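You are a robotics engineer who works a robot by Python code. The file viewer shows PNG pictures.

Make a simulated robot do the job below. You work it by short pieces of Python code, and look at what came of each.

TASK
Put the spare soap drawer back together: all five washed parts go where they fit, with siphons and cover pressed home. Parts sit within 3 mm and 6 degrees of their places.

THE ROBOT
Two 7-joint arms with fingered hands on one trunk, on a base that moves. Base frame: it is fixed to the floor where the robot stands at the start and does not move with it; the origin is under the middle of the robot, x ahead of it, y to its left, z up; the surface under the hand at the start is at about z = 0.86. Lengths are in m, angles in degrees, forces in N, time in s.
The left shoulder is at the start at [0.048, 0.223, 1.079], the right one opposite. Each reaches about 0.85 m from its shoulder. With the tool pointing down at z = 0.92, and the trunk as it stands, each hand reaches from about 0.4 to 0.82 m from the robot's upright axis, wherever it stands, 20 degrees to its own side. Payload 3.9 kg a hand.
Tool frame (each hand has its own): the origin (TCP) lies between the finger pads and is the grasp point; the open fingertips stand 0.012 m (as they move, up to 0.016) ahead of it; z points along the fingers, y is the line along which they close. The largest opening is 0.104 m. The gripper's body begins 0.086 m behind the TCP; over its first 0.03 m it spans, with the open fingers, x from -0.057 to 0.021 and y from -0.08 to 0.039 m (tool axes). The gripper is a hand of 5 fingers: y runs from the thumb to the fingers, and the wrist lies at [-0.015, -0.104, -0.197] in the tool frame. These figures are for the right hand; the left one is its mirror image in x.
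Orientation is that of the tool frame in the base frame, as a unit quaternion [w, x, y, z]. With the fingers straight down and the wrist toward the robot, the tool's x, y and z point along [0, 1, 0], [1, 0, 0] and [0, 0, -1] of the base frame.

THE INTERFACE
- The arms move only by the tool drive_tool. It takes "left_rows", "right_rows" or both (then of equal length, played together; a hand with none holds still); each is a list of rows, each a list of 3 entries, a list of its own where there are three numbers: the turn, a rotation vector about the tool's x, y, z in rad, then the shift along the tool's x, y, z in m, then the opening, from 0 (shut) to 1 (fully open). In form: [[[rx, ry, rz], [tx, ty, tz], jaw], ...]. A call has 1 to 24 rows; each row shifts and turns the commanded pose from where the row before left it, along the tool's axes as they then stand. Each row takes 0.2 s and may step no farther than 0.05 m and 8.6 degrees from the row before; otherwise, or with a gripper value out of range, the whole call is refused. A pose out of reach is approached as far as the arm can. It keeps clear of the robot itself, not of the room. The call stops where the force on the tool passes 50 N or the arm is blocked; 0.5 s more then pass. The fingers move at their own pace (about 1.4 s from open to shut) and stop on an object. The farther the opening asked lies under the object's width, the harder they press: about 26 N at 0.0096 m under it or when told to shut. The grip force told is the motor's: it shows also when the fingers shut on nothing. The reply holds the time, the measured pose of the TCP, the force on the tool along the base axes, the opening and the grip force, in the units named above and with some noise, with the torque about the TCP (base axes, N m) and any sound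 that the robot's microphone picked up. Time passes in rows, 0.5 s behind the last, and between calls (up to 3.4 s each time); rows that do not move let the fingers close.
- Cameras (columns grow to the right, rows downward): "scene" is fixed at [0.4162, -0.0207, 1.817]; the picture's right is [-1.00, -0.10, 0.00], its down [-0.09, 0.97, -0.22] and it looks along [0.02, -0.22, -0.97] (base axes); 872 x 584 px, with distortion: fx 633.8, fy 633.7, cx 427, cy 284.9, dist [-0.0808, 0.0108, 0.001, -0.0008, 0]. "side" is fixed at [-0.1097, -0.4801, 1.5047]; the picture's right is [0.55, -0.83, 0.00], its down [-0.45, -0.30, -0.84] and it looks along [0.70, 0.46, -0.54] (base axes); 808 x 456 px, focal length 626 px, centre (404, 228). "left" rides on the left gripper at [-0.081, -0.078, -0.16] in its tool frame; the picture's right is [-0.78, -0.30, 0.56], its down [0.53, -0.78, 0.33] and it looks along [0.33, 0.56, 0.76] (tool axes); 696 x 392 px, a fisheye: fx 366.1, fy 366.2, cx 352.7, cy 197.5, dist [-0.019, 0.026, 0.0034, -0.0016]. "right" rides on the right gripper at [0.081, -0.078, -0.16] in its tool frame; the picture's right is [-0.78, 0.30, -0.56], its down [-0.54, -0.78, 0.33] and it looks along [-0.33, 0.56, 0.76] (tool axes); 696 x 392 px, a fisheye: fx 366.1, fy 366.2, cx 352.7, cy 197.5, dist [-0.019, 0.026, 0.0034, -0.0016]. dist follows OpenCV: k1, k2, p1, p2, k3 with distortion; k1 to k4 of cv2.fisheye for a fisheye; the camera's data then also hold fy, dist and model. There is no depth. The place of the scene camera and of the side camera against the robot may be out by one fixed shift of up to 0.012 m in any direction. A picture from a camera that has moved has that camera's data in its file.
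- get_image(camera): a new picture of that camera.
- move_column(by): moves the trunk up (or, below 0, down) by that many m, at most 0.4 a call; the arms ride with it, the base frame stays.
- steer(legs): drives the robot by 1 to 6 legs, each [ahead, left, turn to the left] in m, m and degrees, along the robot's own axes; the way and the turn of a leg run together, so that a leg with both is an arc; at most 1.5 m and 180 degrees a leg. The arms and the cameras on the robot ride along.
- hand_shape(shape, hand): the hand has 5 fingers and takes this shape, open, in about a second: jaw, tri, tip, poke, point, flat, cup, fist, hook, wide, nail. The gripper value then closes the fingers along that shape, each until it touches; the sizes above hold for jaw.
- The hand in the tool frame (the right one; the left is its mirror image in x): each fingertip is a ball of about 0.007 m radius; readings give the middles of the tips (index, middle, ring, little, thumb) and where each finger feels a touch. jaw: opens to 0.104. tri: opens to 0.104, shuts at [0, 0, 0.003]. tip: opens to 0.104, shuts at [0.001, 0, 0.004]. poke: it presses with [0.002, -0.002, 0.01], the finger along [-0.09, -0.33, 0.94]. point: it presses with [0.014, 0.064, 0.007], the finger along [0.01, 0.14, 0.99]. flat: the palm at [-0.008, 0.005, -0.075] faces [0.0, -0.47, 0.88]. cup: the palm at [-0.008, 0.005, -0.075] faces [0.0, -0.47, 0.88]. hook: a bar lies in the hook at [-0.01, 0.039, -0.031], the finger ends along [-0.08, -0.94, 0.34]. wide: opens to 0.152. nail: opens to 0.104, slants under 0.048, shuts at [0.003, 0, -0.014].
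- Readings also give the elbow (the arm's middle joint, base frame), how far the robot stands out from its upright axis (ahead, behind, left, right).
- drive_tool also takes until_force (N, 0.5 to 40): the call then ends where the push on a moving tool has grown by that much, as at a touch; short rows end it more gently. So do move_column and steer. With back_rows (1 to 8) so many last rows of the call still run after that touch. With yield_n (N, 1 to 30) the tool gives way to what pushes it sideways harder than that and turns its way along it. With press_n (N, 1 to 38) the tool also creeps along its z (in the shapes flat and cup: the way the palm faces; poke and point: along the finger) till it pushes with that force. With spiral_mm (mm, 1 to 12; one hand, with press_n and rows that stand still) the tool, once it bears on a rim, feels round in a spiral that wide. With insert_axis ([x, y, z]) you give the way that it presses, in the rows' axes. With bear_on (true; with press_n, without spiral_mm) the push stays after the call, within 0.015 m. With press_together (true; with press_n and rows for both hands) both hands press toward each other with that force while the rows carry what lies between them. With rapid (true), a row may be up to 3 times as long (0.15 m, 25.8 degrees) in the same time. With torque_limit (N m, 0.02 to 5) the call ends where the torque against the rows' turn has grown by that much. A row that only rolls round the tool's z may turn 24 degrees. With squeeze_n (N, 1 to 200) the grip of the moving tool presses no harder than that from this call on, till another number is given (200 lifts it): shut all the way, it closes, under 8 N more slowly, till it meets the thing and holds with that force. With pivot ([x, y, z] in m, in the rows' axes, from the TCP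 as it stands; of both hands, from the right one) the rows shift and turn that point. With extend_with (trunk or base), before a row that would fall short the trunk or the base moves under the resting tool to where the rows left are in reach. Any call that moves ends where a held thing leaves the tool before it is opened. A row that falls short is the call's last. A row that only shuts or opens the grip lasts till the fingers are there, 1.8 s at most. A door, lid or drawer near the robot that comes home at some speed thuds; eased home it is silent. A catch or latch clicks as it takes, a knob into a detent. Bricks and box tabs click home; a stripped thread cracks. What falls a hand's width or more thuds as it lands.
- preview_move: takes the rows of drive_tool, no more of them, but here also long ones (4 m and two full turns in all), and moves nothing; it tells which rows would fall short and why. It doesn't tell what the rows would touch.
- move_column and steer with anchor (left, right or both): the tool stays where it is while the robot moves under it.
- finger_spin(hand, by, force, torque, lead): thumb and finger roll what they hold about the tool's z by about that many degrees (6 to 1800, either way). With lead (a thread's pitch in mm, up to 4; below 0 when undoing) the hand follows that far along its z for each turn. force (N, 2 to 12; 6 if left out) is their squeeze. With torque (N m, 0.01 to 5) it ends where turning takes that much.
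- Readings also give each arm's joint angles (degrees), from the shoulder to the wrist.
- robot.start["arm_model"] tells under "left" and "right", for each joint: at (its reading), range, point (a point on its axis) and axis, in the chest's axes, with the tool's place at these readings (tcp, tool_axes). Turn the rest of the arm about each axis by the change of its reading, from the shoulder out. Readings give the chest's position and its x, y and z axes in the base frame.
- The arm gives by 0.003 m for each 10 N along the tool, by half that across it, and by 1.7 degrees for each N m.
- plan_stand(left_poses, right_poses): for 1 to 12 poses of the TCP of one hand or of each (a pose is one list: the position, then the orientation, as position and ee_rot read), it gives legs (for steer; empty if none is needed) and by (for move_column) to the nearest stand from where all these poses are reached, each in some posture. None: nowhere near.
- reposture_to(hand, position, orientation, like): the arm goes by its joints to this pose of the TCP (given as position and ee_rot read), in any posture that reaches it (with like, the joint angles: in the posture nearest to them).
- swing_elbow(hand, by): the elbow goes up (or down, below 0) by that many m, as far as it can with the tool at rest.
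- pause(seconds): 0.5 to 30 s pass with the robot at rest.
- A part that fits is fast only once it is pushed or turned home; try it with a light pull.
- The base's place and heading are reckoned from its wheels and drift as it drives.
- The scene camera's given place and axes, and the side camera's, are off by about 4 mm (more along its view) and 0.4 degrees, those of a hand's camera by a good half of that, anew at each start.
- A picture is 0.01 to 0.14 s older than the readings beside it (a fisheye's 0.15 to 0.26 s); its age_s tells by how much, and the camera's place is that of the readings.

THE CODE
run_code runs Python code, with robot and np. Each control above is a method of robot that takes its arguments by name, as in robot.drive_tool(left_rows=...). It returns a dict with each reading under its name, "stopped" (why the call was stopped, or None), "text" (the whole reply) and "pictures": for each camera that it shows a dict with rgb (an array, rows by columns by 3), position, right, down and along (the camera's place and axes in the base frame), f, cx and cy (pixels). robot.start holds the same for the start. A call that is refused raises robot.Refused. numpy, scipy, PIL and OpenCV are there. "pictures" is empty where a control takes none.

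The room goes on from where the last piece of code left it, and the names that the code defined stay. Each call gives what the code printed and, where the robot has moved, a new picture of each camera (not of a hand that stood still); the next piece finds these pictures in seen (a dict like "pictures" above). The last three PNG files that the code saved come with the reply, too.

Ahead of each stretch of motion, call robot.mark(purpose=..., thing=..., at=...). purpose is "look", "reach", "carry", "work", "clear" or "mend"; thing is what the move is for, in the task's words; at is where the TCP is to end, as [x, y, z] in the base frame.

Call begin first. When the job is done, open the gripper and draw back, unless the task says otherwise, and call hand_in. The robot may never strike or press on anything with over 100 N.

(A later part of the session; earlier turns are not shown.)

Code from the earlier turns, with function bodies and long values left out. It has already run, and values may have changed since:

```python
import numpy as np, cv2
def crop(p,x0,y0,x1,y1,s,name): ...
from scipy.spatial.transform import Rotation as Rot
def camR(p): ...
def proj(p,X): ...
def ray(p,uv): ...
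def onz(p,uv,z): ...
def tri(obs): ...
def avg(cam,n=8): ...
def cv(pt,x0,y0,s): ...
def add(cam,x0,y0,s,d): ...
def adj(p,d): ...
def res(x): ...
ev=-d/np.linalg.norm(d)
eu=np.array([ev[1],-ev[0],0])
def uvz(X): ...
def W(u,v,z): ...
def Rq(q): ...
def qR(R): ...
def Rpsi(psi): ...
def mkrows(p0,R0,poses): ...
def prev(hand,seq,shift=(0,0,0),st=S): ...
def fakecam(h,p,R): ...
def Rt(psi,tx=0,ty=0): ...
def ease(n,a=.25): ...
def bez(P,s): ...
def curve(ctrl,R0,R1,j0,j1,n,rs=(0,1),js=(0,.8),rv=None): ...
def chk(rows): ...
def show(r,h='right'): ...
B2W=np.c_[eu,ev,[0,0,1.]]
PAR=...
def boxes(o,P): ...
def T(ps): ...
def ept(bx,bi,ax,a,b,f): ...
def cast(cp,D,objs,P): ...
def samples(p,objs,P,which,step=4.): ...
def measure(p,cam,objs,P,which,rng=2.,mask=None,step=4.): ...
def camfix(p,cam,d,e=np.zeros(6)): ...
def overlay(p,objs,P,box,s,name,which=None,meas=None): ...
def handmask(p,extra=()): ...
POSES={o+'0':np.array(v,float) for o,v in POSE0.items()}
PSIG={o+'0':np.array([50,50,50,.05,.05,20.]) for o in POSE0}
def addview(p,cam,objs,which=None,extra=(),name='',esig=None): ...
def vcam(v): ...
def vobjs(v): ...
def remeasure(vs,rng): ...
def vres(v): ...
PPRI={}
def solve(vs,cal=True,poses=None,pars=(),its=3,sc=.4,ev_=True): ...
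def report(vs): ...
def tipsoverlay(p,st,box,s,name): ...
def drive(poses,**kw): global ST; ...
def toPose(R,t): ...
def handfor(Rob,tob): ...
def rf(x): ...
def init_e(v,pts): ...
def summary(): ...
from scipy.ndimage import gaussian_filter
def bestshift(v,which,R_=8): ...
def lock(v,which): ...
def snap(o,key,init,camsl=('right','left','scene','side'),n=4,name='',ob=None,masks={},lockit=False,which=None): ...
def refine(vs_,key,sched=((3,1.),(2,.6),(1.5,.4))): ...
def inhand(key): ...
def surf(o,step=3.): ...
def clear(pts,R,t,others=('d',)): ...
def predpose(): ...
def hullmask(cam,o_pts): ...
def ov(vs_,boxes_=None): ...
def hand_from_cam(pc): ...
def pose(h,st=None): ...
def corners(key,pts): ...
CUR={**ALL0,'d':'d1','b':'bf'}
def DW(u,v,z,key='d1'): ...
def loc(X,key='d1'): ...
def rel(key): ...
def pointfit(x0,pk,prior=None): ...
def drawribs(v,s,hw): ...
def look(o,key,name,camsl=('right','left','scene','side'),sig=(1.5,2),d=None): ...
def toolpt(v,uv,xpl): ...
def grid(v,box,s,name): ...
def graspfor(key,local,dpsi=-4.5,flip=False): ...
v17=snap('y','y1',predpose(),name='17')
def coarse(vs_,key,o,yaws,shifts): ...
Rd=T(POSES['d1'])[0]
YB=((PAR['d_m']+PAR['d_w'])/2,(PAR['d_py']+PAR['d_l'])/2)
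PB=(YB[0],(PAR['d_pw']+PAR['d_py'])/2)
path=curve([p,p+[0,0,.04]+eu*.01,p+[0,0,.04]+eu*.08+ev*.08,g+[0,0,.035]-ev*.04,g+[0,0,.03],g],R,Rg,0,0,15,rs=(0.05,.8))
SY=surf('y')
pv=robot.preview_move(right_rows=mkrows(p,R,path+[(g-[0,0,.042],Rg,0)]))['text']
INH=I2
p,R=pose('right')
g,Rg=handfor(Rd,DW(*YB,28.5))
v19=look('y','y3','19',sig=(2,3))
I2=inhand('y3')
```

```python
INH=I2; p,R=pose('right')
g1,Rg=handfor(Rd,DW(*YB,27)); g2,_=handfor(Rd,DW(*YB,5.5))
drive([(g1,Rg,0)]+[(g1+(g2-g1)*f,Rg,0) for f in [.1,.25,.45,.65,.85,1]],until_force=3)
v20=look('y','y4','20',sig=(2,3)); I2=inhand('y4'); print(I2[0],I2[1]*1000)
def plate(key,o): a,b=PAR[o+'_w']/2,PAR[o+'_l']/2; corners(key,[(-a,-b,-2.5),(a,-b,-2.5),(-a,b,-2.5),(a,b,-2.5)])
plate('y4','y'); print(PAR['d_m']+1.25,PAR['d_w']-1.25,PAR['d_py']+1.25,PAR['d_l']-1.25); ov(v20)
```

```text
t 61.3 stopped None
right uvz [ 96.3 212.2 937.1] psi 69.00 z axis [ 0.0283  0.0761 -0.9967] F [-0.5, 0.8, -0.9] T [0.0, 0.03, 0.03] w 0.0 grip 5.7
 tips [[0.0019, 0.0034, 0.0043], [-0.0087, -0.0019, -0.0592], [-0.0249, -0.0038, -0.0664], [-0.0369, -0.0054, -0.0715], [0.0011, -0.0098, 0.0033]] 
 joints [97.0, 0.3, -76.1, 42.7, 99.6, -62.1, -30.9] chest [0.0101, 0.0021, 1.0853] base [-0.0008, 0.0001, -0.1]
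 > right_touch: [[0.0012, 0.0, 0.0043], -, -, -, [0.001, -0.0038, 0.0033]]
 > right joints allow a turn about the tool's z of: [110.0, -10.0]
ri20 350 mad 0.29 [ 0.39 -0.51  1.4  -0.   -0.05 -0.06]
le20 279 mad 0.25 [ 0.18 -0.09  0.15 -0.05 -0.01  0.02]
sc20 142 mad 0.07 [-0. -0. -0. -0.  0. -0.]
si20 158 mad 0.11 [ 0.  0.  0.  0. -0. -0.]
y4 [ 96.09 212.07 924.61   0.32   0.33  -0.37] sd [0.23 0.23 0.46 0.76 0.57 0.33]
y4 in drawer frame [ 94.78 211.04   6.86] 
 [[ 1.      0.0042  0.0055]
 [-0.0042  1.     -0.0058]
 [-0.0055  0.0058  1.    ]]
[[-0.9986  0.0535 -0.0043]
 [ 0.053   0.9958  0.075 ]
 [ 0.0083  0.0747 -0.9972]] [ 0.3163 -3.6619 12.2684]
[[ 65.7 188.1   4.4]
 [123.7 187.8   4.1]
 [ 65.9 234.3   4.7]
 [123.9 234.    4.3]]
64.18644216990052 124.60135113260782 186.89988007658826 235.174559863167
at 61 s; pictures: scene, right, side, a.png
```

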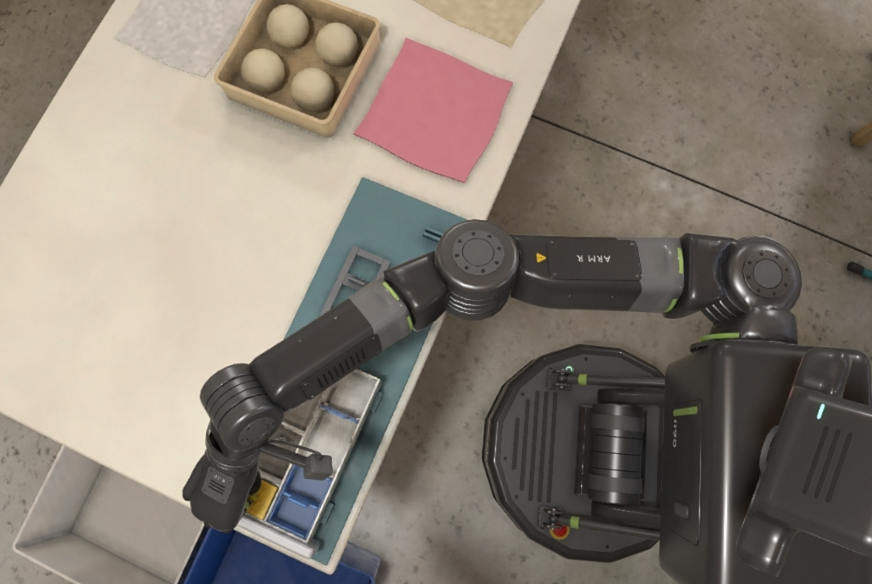

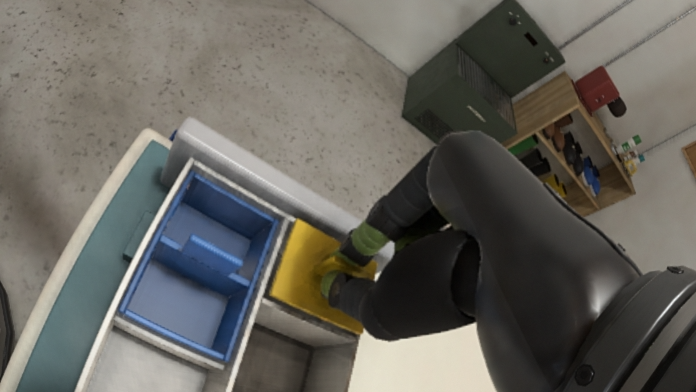

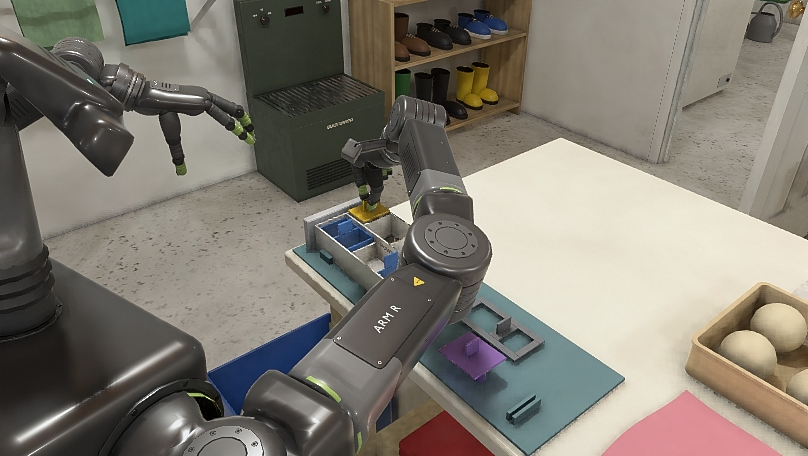

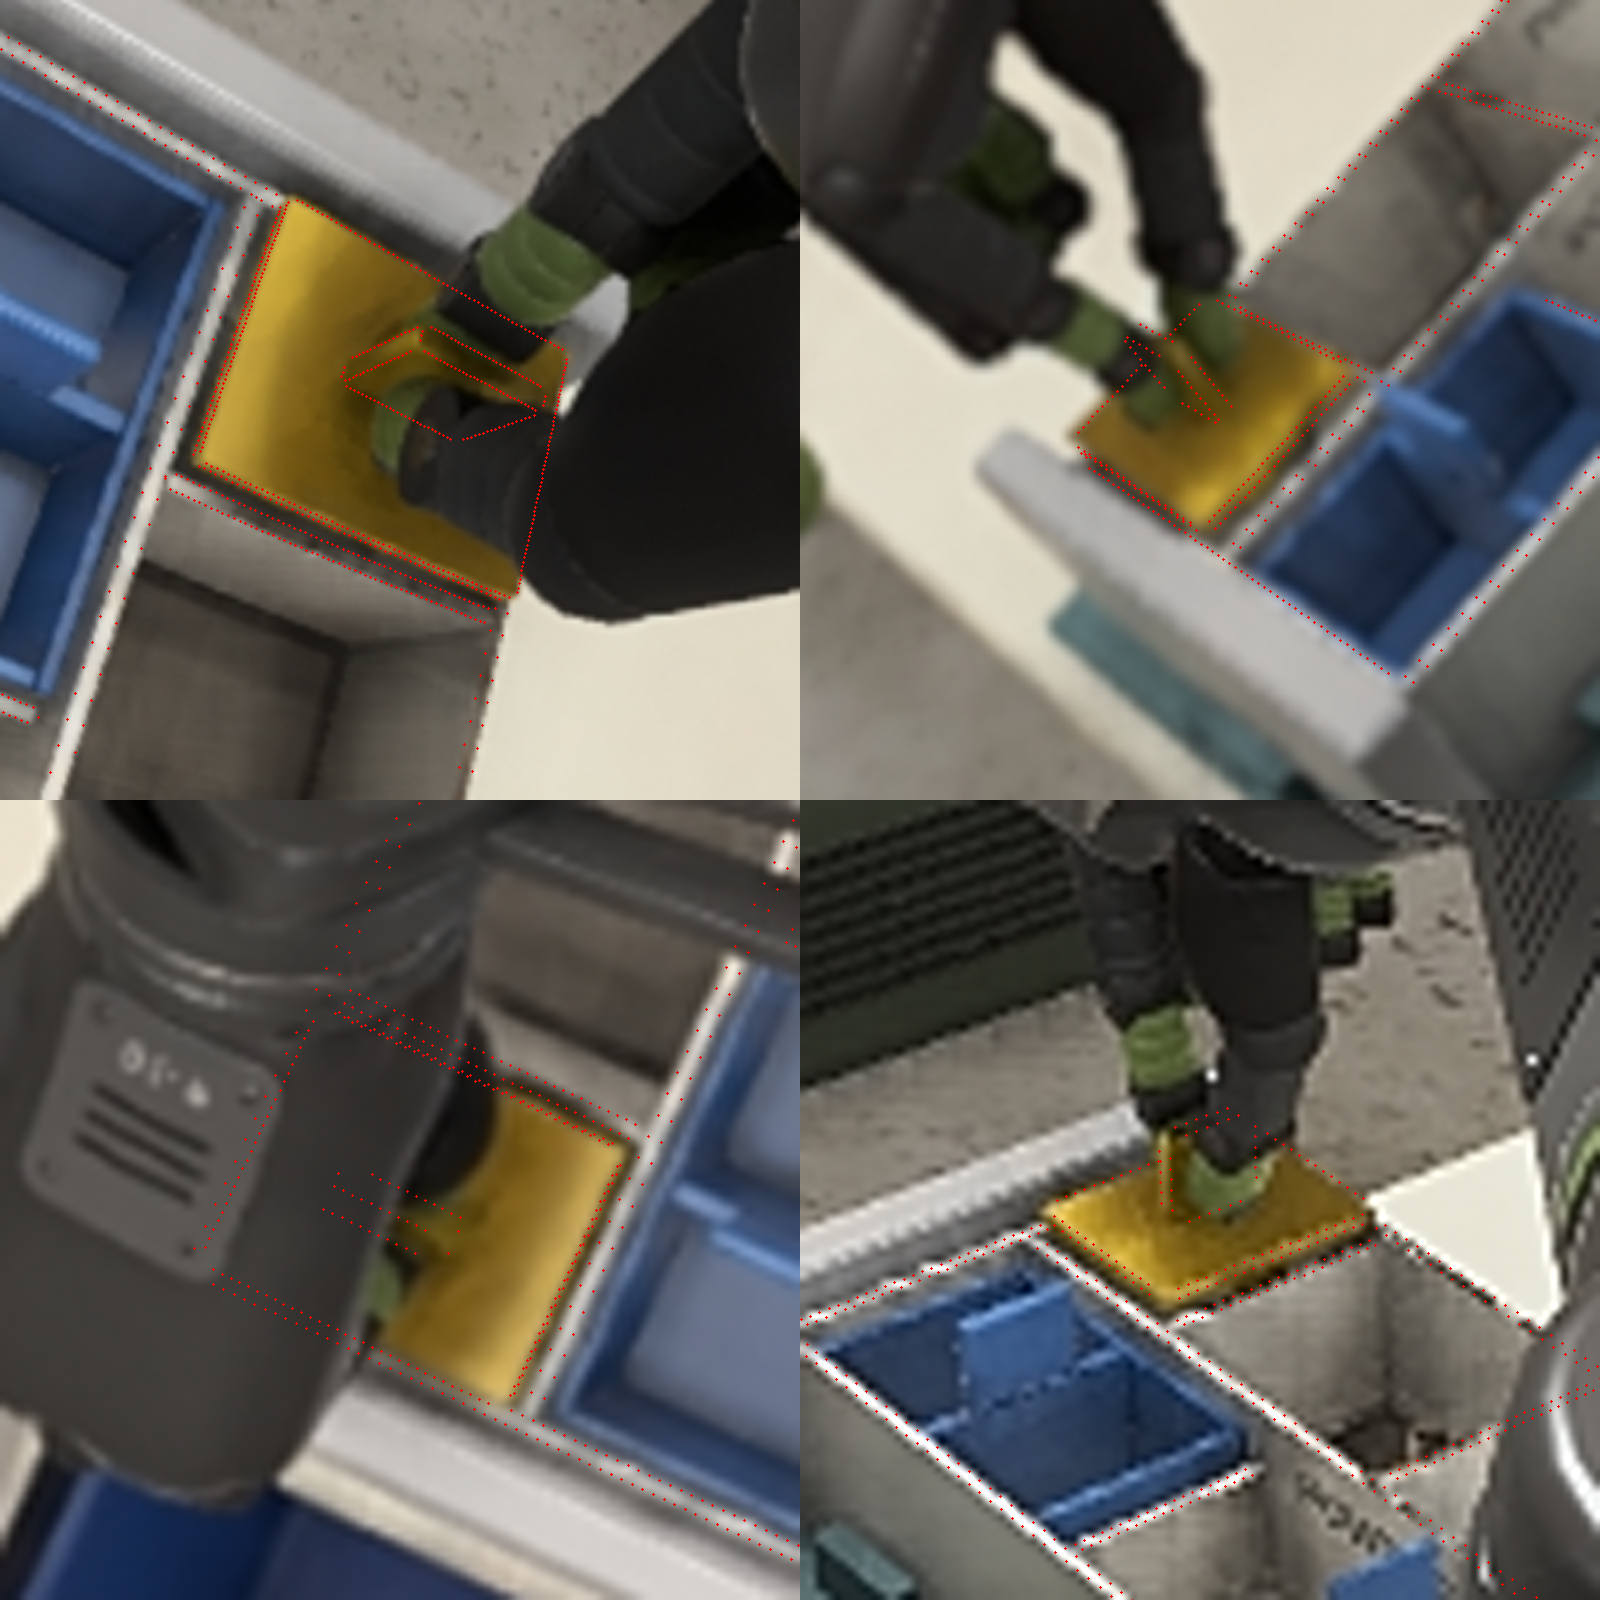

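```python
INH=I2; p,R=pose('right')
g2=p-eu*.0003-[0,0,.019]
robot.mark(purpose='carry',thing='yellow siphon',at=g2.tolist())
drive([(p+(g2-p)*f,R,0) for f in np.linspace(.1,1,10)],until_force=4)
v21=look('y','y5','21',sig=(2,3)); I2=inhand('y5'); print(I2[1]*1000); plate('y5','y'); ov(v21)
```

```text
t 63.8 stopped stopped in row 10 (right hand): the force on the tool changed by as much as was asked; the commanded pose now lies on the row's line, as far along as the tool got
right uvz [ 97.1 215.3 925.1] psi 68.89 z axis [ 0.0304  0.0757 -0.9967] F [-1.0, 0.7, 0.8] T [-0.01, 0.0, 0.01] w 0.0 grip 6.0
 tips [[0.0019, 0.0034, 0.0043], [-0.0087, -0.0019, -0.0592], [-0.0249, -0.0038, -0.0664], [-0.0369, -0.0054, -0.0715], [0.0011, -0.0098, 0.0033]] 
 joints [95.7, 0.3, -76.0, 42.9, 98.8, -61.2, -31.2] chest [0.0097, 0.0022, 1.0853] base [-0.0008, 0.0001, -0.1]
 > right_touch: [[0.0014, 0.0003, 0.0045], -, -, -, [0.0013, -0.0041, 0.003]]
 > right joints allow a turn about the tool's z of: [110.0, -10.0]
 > heard: snap
 > stopped in row 10 (right hand): the force on the tool changed by as much as was asked; the commanded pose now lies on the row's line, as far along as the tool got
ri21 317 mad 0.26 [ 0.18  0.2   0.23  0.03 -0.01 -0.03]
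le21 242 mad 0.41 [ 0.2   0.09  0.11 -0.01 -0.01  0.03]
sc21 131 mad 0.08 [-0. -0. -0. -0.  0.  0.]
si21 159 mad 0.12 [ 0. -0.  0. -0. -0. -0.]
y5 [ 96.76 212.38 911.64  -2.42  -0.32  -1.05] sd [0.35 0.42 0.69 0.59 0.97 0.58]
y5 in drawer frame [ 95.46 211.35  -6.11] 
 [[ 0.9999  0.0163 -0.0057]
 [-0.0161  0.999   0.0419]
 [ 0.0064 -0.0418  0.9991]]
[ 0.3241 -2.8741 12.4213]
[[ 66.1 188.7  -7.8]
 [124.1 187.7  -7.5]
 [ 66.9 234.8  -9.8]
 [124.8 233.8  -9.4]]
at 64 s; pictures: scene, right, side, a.png
```

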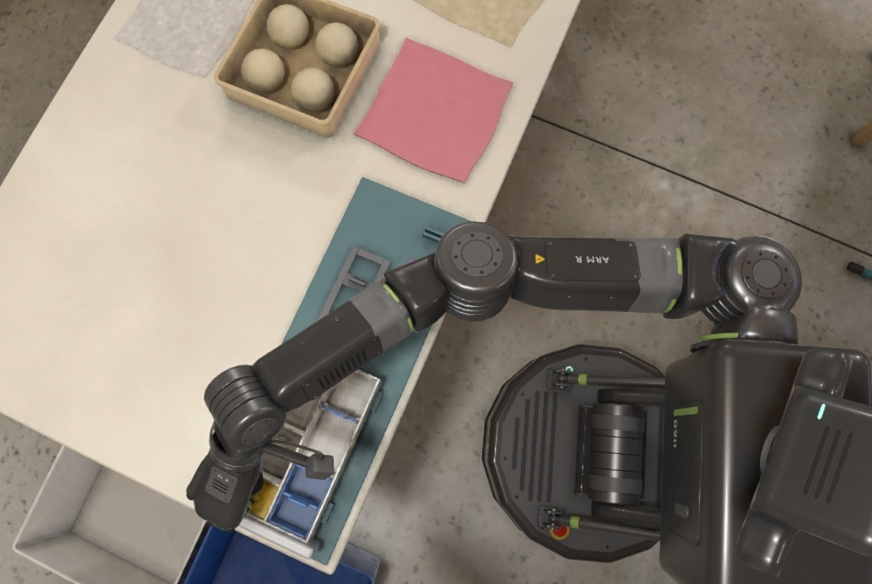

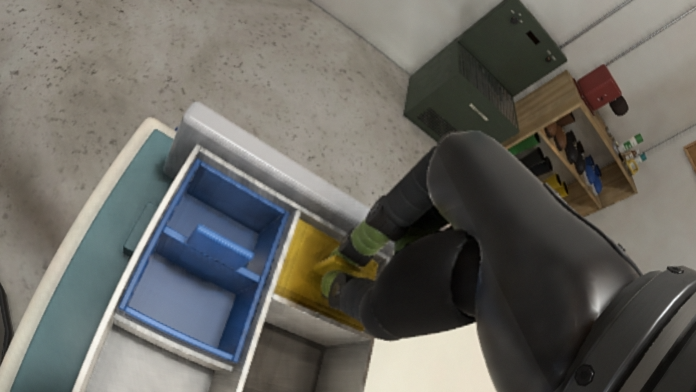

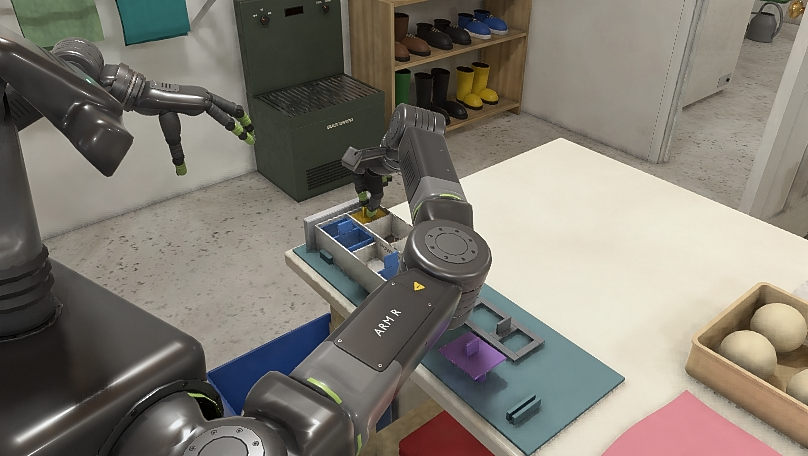

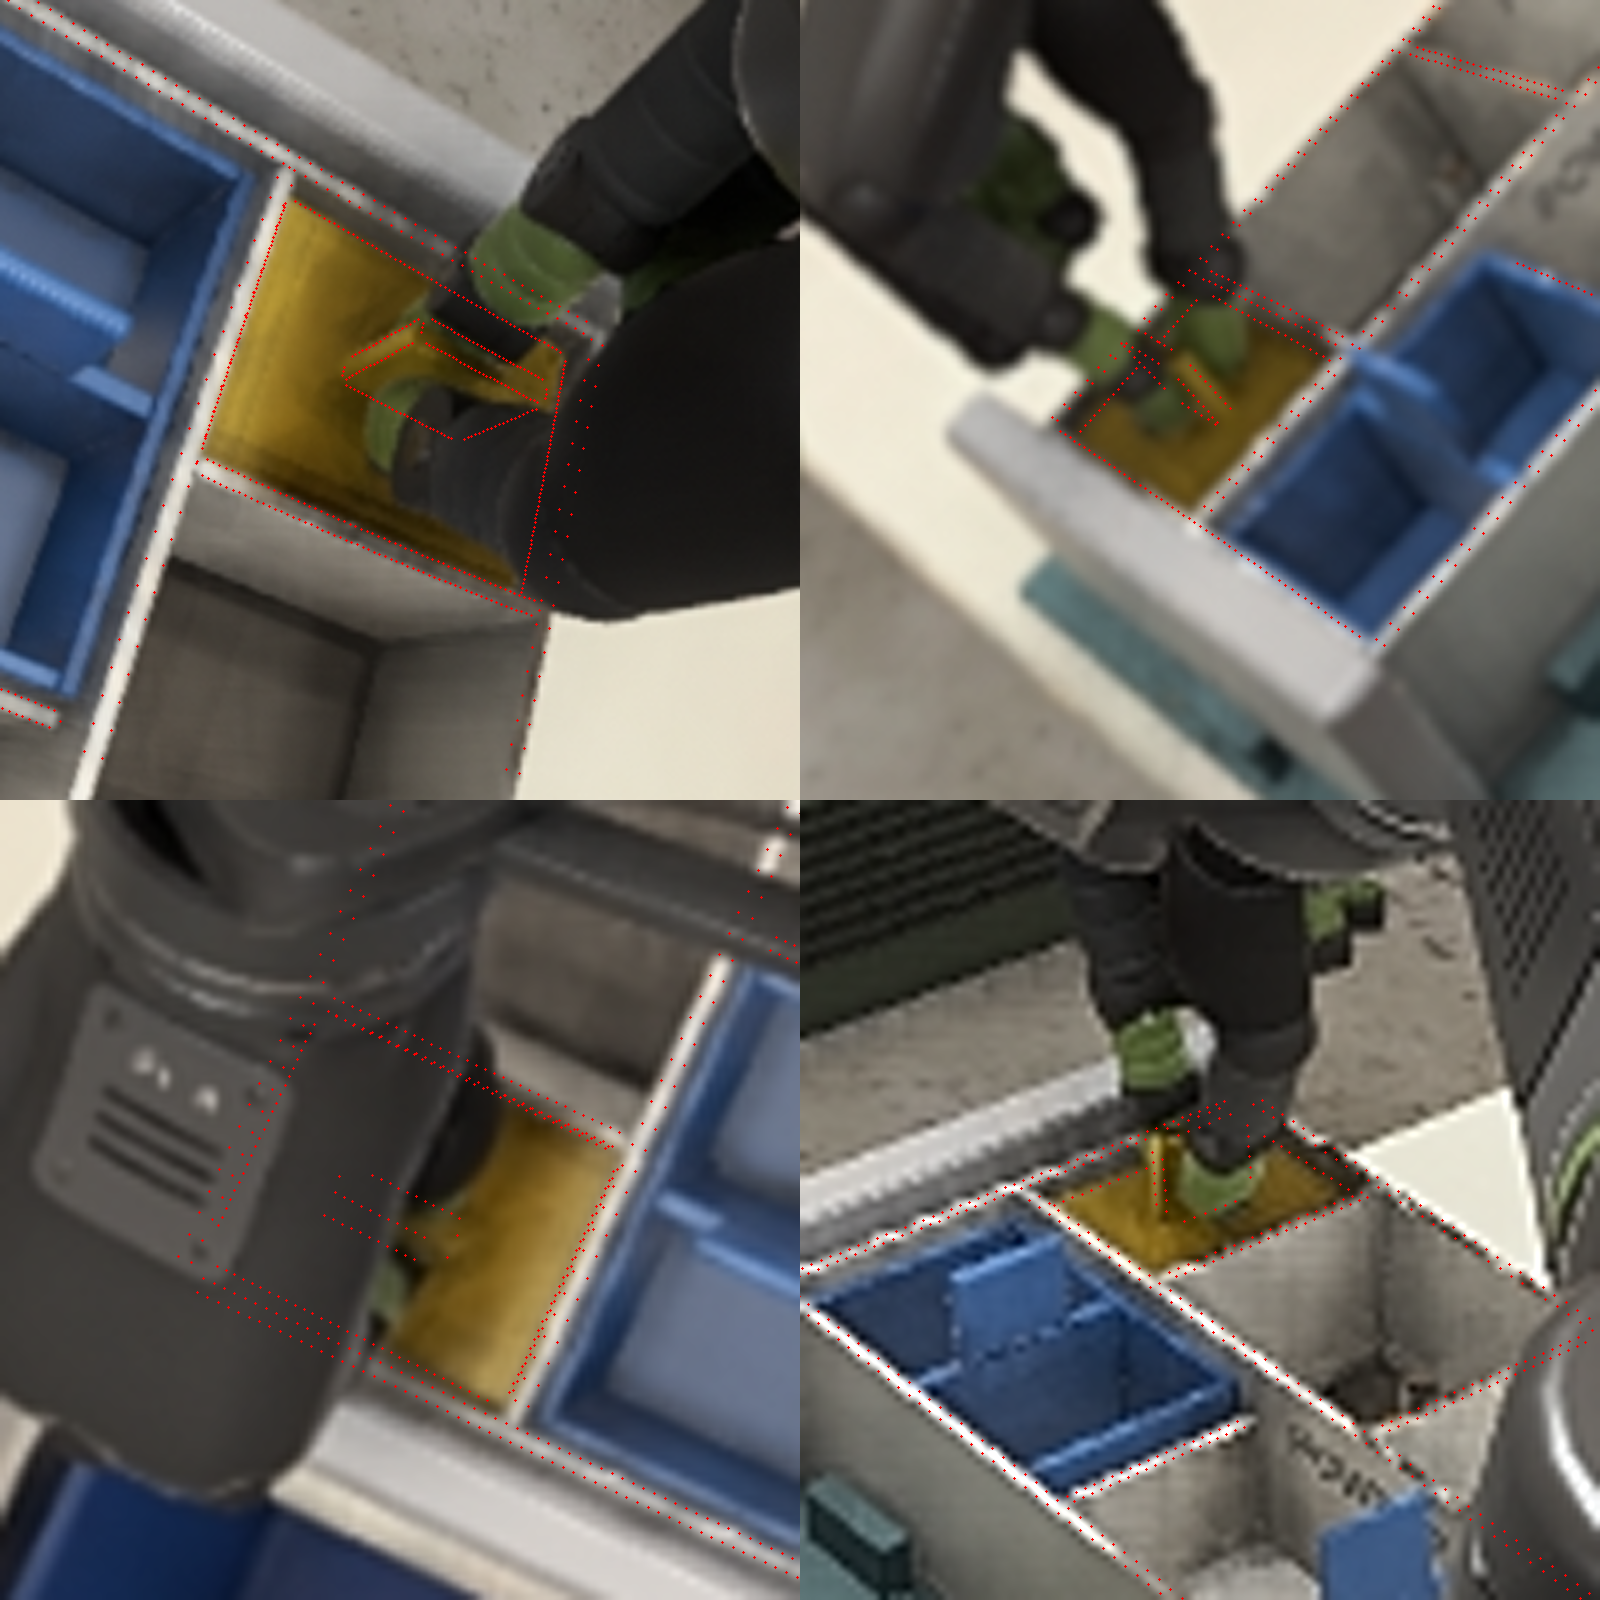

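```python
p,R=pose('right')
robot.mark(purpose='work',thing='yellow siphon',at=(p-[0,0,.004]).tolist())
drive([(p-[0,0,z],R,0) for z in np.linspace(.0015,.009,6)],until_force=9)
v22=look('y','y6','22',d=POSES['y5'],sig=(1.5,2),camsl=('right','left','side')); I2=inhand('y6'); print(I2[1]*1000)
```

```text
t 65.6 stopped stopped in row 6 (right hand): the force on the tool changed by as much as was asked; the commanded pose now lies on the row's line, as far along as the tool got
right uvz [ 97.  215.1 924.7] psi 68.78 z axis [ 0.0308  0.0776 -0.9965] F [-1.1, -0.1, 2.5] T [0.01, 0.0, -0.01] w 0.0 grip 5.8
 tips [[0.0019, 0.0034, 0.0043], [-0.0087, -0.0019, -0.0592], [-0.0249, -0.0038, -0.0664], [-0.0369, -0.0054, -0.0715], [0.0011, -0.0098, 0.0033]] 
 joints [95.4, 0.5, -75.7, 43.4, 98.4, -61.0, -30.9] chest [0.0096, 0.002, 1.0852] base [-0.0008, 0.0001, -0.1]
 > right_touch: [[0.0011, -0.0005, 0.0039], -, -, -, [0.0015, -0.004, 0.0031]]
 > right joints allow a turn about the tool's z of: [110.0, -10.0]
 > stopped in row 6 (right hand): the force on the tool changed by as much as was asked; the commanded pose now lies on the row's line, as far along as the tool got
ri22 319 mad 0.31 [ 0.6  -0.57 -1.14 -0.05  0.01 -0.03]
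le22 249 mad 0.29 [ 0.24  0.15  0.07 -0.01 -0.    0.05]
si22 163 mad 0.10 [ 0. -0. -0. -0.  0. -0.]
y6 [ 96.71 212.38 912.17  -2.74  -0.5   -1.19] sd [0.32 0.37 0.61 0.5  0.94 0.5 ]
y6 in drawer frame [ 95.41 211.35  -5.57] 
 [[ 0.9998  0.0189 -0.0087]
 [-0.0185  0.9987  0.0476]
 [ 0.0096 -0.0474  0.9988]]
[-0.3448 -3.6332 13.2703]
at 66 s; pictures: scene, side
```

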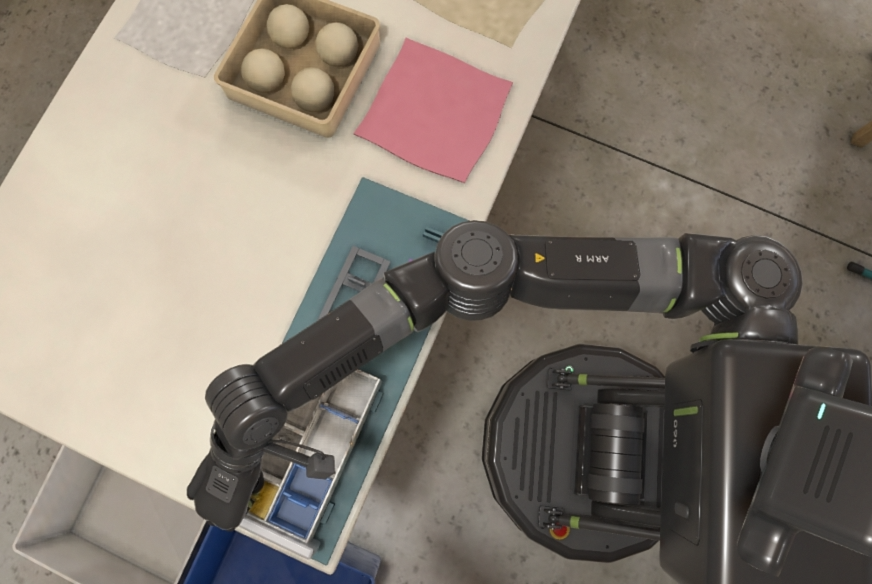

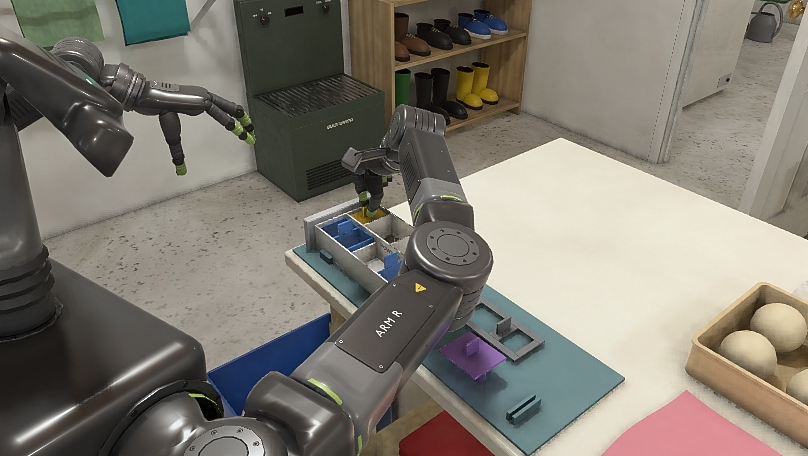

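```python
p,R=pose('right')
robot.mark(purpose='work',thing='yellow siphon',at=(p+[0,0,.002]).tolist())
drive([(p+[0,0,z],R,0) for z in (.0008,.0016,.0022,.0022,.0022)])
v23=look('y','y7','23',d=POSES['y6'],sig=(1.5,2),camsl=('right','left','side')); I2=inhand('y7'); print(I2[1]*1000)
```

```text
t 66.6 stopped None
right uvz [ 97.3 215.2 925.2] psi 68.78 z axis [ 0.0308  0.0776 -0.9965] F [-1.7, -0.1, -0.3] T [-0.01, -0.01, 0.01] w 0.0 grip 5.4
 tips [[0.0019, 0.0034, 0.0043], [-0.0087, -0.0019, -0.0592], [-0.0249, -0.0038, -0.0664], [-0.0369, -0.0054, -0.0715], [0.0011, -0.0098, 0.0033]] 
 joints [95.5, 0.5, -75.7, 43.4, 98.4, -61.1, -31.0] chest [0.01, 0.0022, 1.0853] base [-0.0008, 0.0001, -0.1]
 > left_mean force: [0.02, -0.3, -0.16]
 > right_mean force: [-1.32, -0.25, 0.07]
 > right_touch: [[0.0015, -0.0001, 0.0041], -, -, -, [0.0009, -0.0034, 0.0025]]
 > right joints allow a turn about the tool's z of: [110.0, -10.0]
ri23 327 mad 0.30 [ 0.43 -0.64 -1.07 -0.05  0.02 -0.04]
le23 263 mad 0.27 [ 0.23  0.02  0.11 -0.03 -0.01  0.04]
si23 160 mad 0.10 [-0. -0. -0. -0.  0. -0.]
y7 [ 96.93 212.69 911.65  -2.96  -0.46  -1.02] sd [0.32 0.35 0.65 0.58 0.82 0.51]
y7 in drawer frame [ 95.62 211.67  -6.09] 
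 [[ 0.9998  0.0159 -0.0081]
 [-0.0154  0.9986  0.0513]
 [ 0.0089 -0.0512  0.9986]]
[-0.3364 -3.485  14.2261]
at 67 s; pictures: scene, side
```

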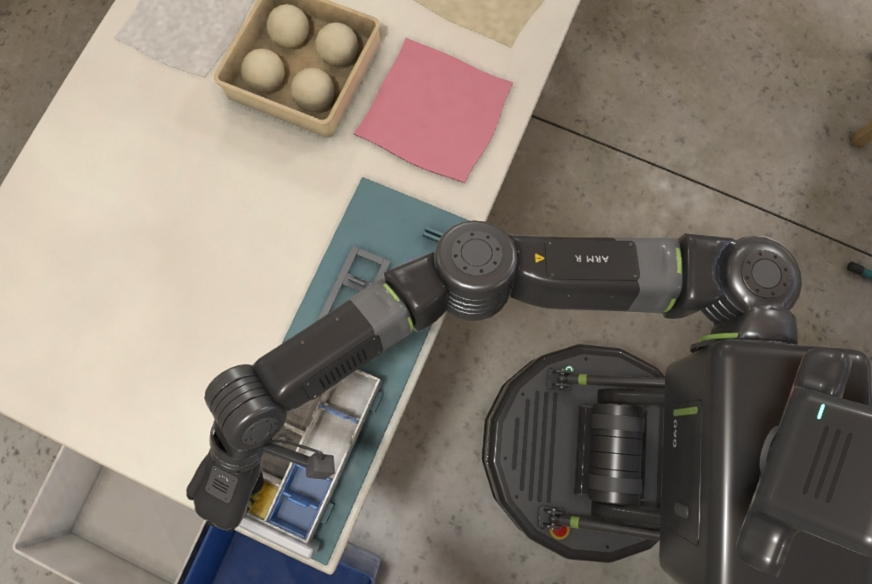

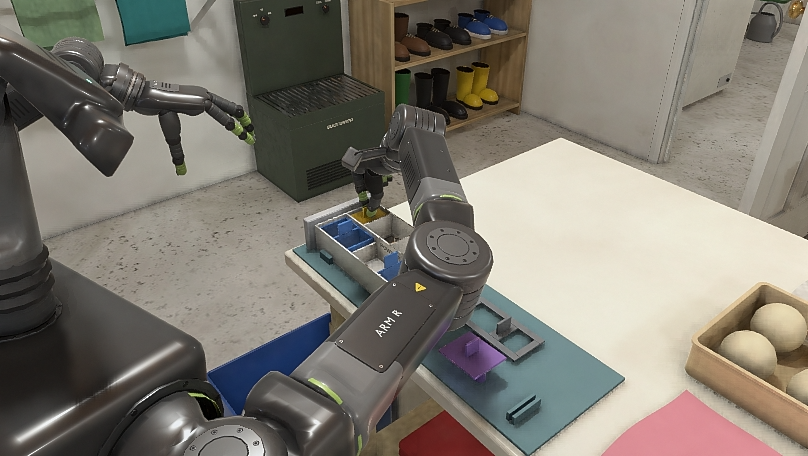

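```python
p,R=pose('right')
drive([(p+[0,0,z],R,0) for z in (.0011,.0022,.0022,.0022)])
v24=look('y','y8','24',d=POSES['y7'],sig=(1.5,2),camsl=('right','left','side'))
```

```text
t 67.5 stopped None
right uvz [ 97.1 214.2 925.9] psi 68.78 z axis [ 0.0308  0.0776 -0.9965] F [-0.6, 0.4, -3.3] T [-0.02, -0.04, 0.01] w 0.0 grip 6.1
 tips [[0.0019, 0.0034, 0.0043], [-0.0087, -0.0019, -0.0592], [-0.0249, -0.0038, -0.0664], [-0.0369, -0.0054, -0.0715], [0.0011, -0.0098, 0.0033]] 
 joints [95.6, 0.6, -75.6, 43.6, 98.3, -61.3, -30.8] chest [0.0103, 0.0022, 1.0853] base [-0.0008, 0.0001, -0.1]
 > left_mean force: [0.01, 0.03, 0.02]
 > right_mean force: [-0.69, 0.04, -3.68]
 > right_touch: [[0.0018, -0.0007, 0.0046], -, -, -, [0.0008, -0.0047, 0.0029]]
 > right joints allow a turn about the tool's z of: [110.0, -10.0]
ri24 262 mad 0.29 [ 0.17  0.72 -0.21  0.06  0.01  0.04]
le24 254 mad 0.40 [ 0.14  0.13 -0.01 -0.01  0.02  0.04]
si24 166 mad 0.25 [-0. -0. -0. -0.  0.  0.]
y8 [ 96.78 212.65 912.79  -4.44  -0.86  -1.74] sd [0.4  0.4  0.78 1.19 1.23 0.58]
y8 in drawer frame [ 95.48 211.62  -4.95] 
 [[ 0.9995  0.0288 -0.0144]
 [-0.0276  0.9966  0.0773]
 [ 0.0165 -0.0769  0.9969]]
at 68 s; pictures: scene, side
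```

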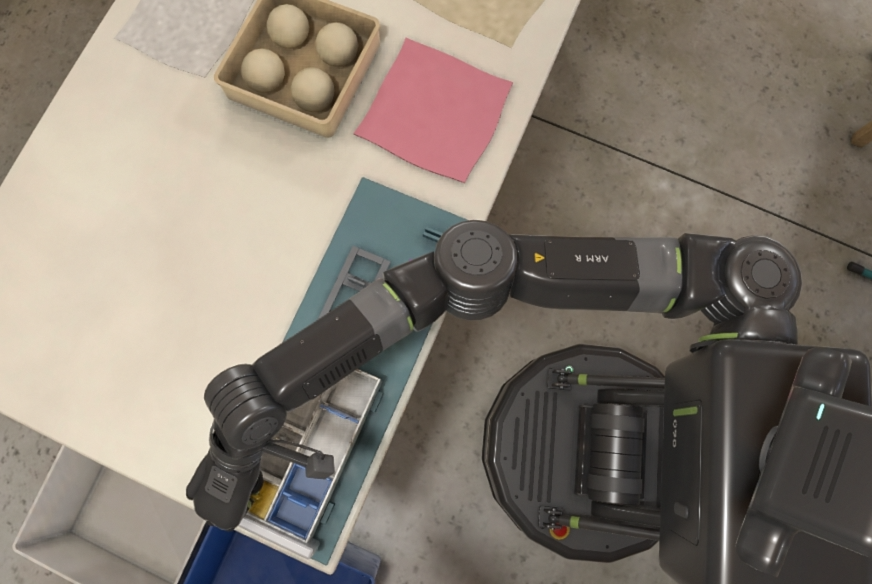

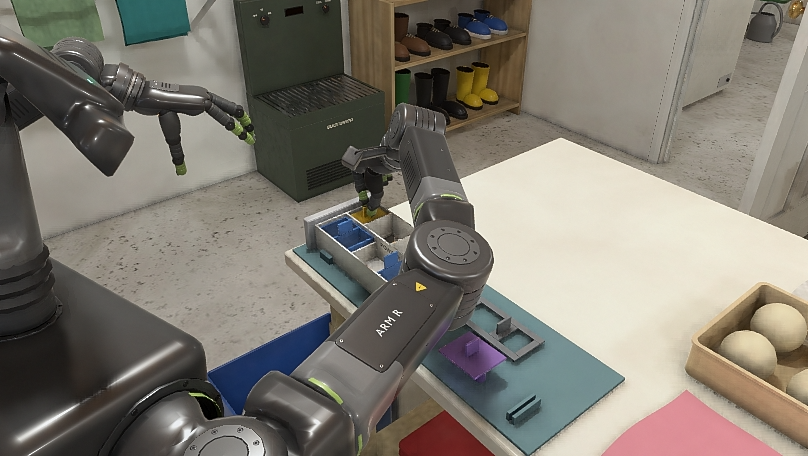

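```python
p,R=pose('right'); g,Rg=graspfor('p0',(0,0,11.5)); print(uvz(g))
p1=p-[0,0,.002]; p2=p1-ev*.002; top=p2+[0,0,.03]
path1=[(p1,R,0),(p1,R,.08),(p2,R,.09),(p2+[0,0,.006],R,.09),(p2+[0,0,.017],R,.1),(top,R,.11)]
path2=curve([top,top+[0,0,.035],g+[0,0,.07]+ev*.1+eu*.03,g+[0,0,.07],g+[0,0,.05],g],R,Rg,.11,.2,16,rs=(.05,.7),js=(0,.5))
print(np.array([uvz(q[0])[0] for q in path2])); rows=mkrows(p,R,path1+path2); print(chk(rows))
robot.mark(purpose='clear',thing='yellow siphon',at=top.tolist()); ST=robot.drive_tool(right_rows=rows[:6]); show(ST)
robot.mark(purpose='reach',thing='purple siphon',at=g.tolist()); ST=robot.drive_tool(right_rows=rows[6:]); show(ST); print(uvz(pose('right')[0]))
POSES['yf']=POSES['y6'].copy(); PSIG['yf']=np.array([3,3,3,3,3,3.]); CUR['y']='yf'
POSES['d2']=POSES['d1'].copy(); PSIG['d2']=np.array([2,2,.02,.01,.01,1.]); CUR['d']='d2'
B={c:avg(c,5) for c in ['scene','side','left','right']}
v25=[addview(B['right'],'right',CUR,which=['d','v','p'],name='r25'),addview(B['left'],'left',CUR,which=['d','v','y'],name='l25'),addview(B['scene'],'scene',CUR,which=['d','v','y'],name='sc25'),addview(B['side'],'side',CUR,which=['d','v','y'],name='si25')]
for rng,sc in [(3,1.),(2,.6),(1.5,.4)]:
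    remeasure(v25,rng); sd=solve(v25,cal=False,poses=['d2','yf','vf'],sc=sc)
report(v25); print(POSES['d1'],POSES['d2']); POSES['d1old']=POSES['d1'].copy(); PSIG['d1old']=PSIG['d1']; rel('yf'); rel('vf'); ov(v25)
c=vcam(v25[0]); p,R=hand_from_cam(v25[0]['p']); Ro,to=T(POSES['p0']); print('tab centre in tool',(to+Ro@[0,0,.011]-p-v25[0]['e'][:3]/1000)@R*1000)
```

```text
[[   4.9 -143.2  919.8]]
[[  96.4  209.3  961.1]
 [  92.8  194.7  967.7]
 [  87.1  171.6  973.2]
 [  79.6  141.4  977.6]
 [  71.9  111.1  980.6]
 [  64.2   80.7  982.6]
 [  56.4   50.2  984. ]
 [  48.6   19.8  984.6]
 [  40.7  -10.6  984.5]
 [  32.7  -41.   983.5]
 [  24.6  -71.3  981.2]
 [  16.5 -101.3  976.4]
 [   8.8 -129.3  964.9]
 [   5.3 -141.7  944.9]
 [   4.9 -143.1  928.5]
 [   4.9 -143.2  919.8]]
(np.float64(0.031440282799821535), np.float64(0.700102234408274))
t 70.2 stopped None
right uvz [ 96.3 213.6 955.6] psi 68.78 z axis [ 0.0308  0.0776 -0.9965] F [0.6, 0.5, 0.0] T [0.0, -0.02, -0.01] w 0.0093 grip 0.1
 tips [[0.0013, 0.0134, 0.004], [-0.0087, -0.0026, -0.048], [-0.0252, -0.008, -0.0557], [-0.0359, -0.0079, -0.0614], [-0.0001, -0.0142, 0.0031]] 
 joints [98.1, 0.3, -74.1, 42.8, 98.5, -63.9, -30.2] chest [0.01, 0.0021, 1.0853] base [-0.0008, 0.0001, -0.1]
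 > right joints allow a turn about the tool's z of: [110.0, -10.0]
t 74.1 stopped None
right uvz [   5.5 -146.6  919.5] psi 68.32 z axis [ 0.0005 -0.0184 -0.9998] F [0.1, 0.4, 0.5] T [-0.02, 0.0, -0.02] w 0.0182 grip 0.0
 tips [[0.0001, 0.0174, 0.0037], [-0.0087, -0.0026, -0.048], [-0.0248, -0.007, -0.0546], [-0.0359, -0.0079, -0.0614], [-0.0001, -0.0185, 0.0029]] 
 joints [87.4, 65.5, -70.7, 111.7, 103.9, -67.7, -24.6] chest [0.0067, 0.0006, 1.087] base [-0.0008, 0.0001, -0.1]
 > right joints allow a turn about the tool's z of: [190.0, -160.0]
[[   4.7 -144.6  919.9]]
r25 353 mad 0.18 [ 0.63 -0.81 -0.25 -0.06 -0.02 -0.07]
l25 344 mad 0.19 [ 0.15 -0.16  0.18 -0.05 -0.03  0.01]
sc25 418 mad 0.07 [-0.  0. -0.  0.  0.  0.]
si25 275 mad 0.08 [ 0. -0.  0. -0. -0. -0.]
[  0.848    1.235  917.8301  -0.0154   0.0184  -0.1239] [  0.4364   0.5755 917.8303  -0.0155   0.0183  -0.2211]
yf in drawer frame [ 94.32 210.72  -6.32] 
 [[ 0.9996  0.0157 -0.0225]
 [-0.0155  0.9998  0.0127]
 [ 0.0226 -0.0123  0.9997]]
vf in drawer frame [31.06 63.31 -2.46] 
 [[ 1.     -0.004  -0.0025]
 [ 0.004   1.      0.0045]
 [ 0.0025 -0.0046  1.    ]]
tab centre in tool [1.7843 1.1462 3.7857]
at 74 s; pictures: scene, right, side, a.png
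```

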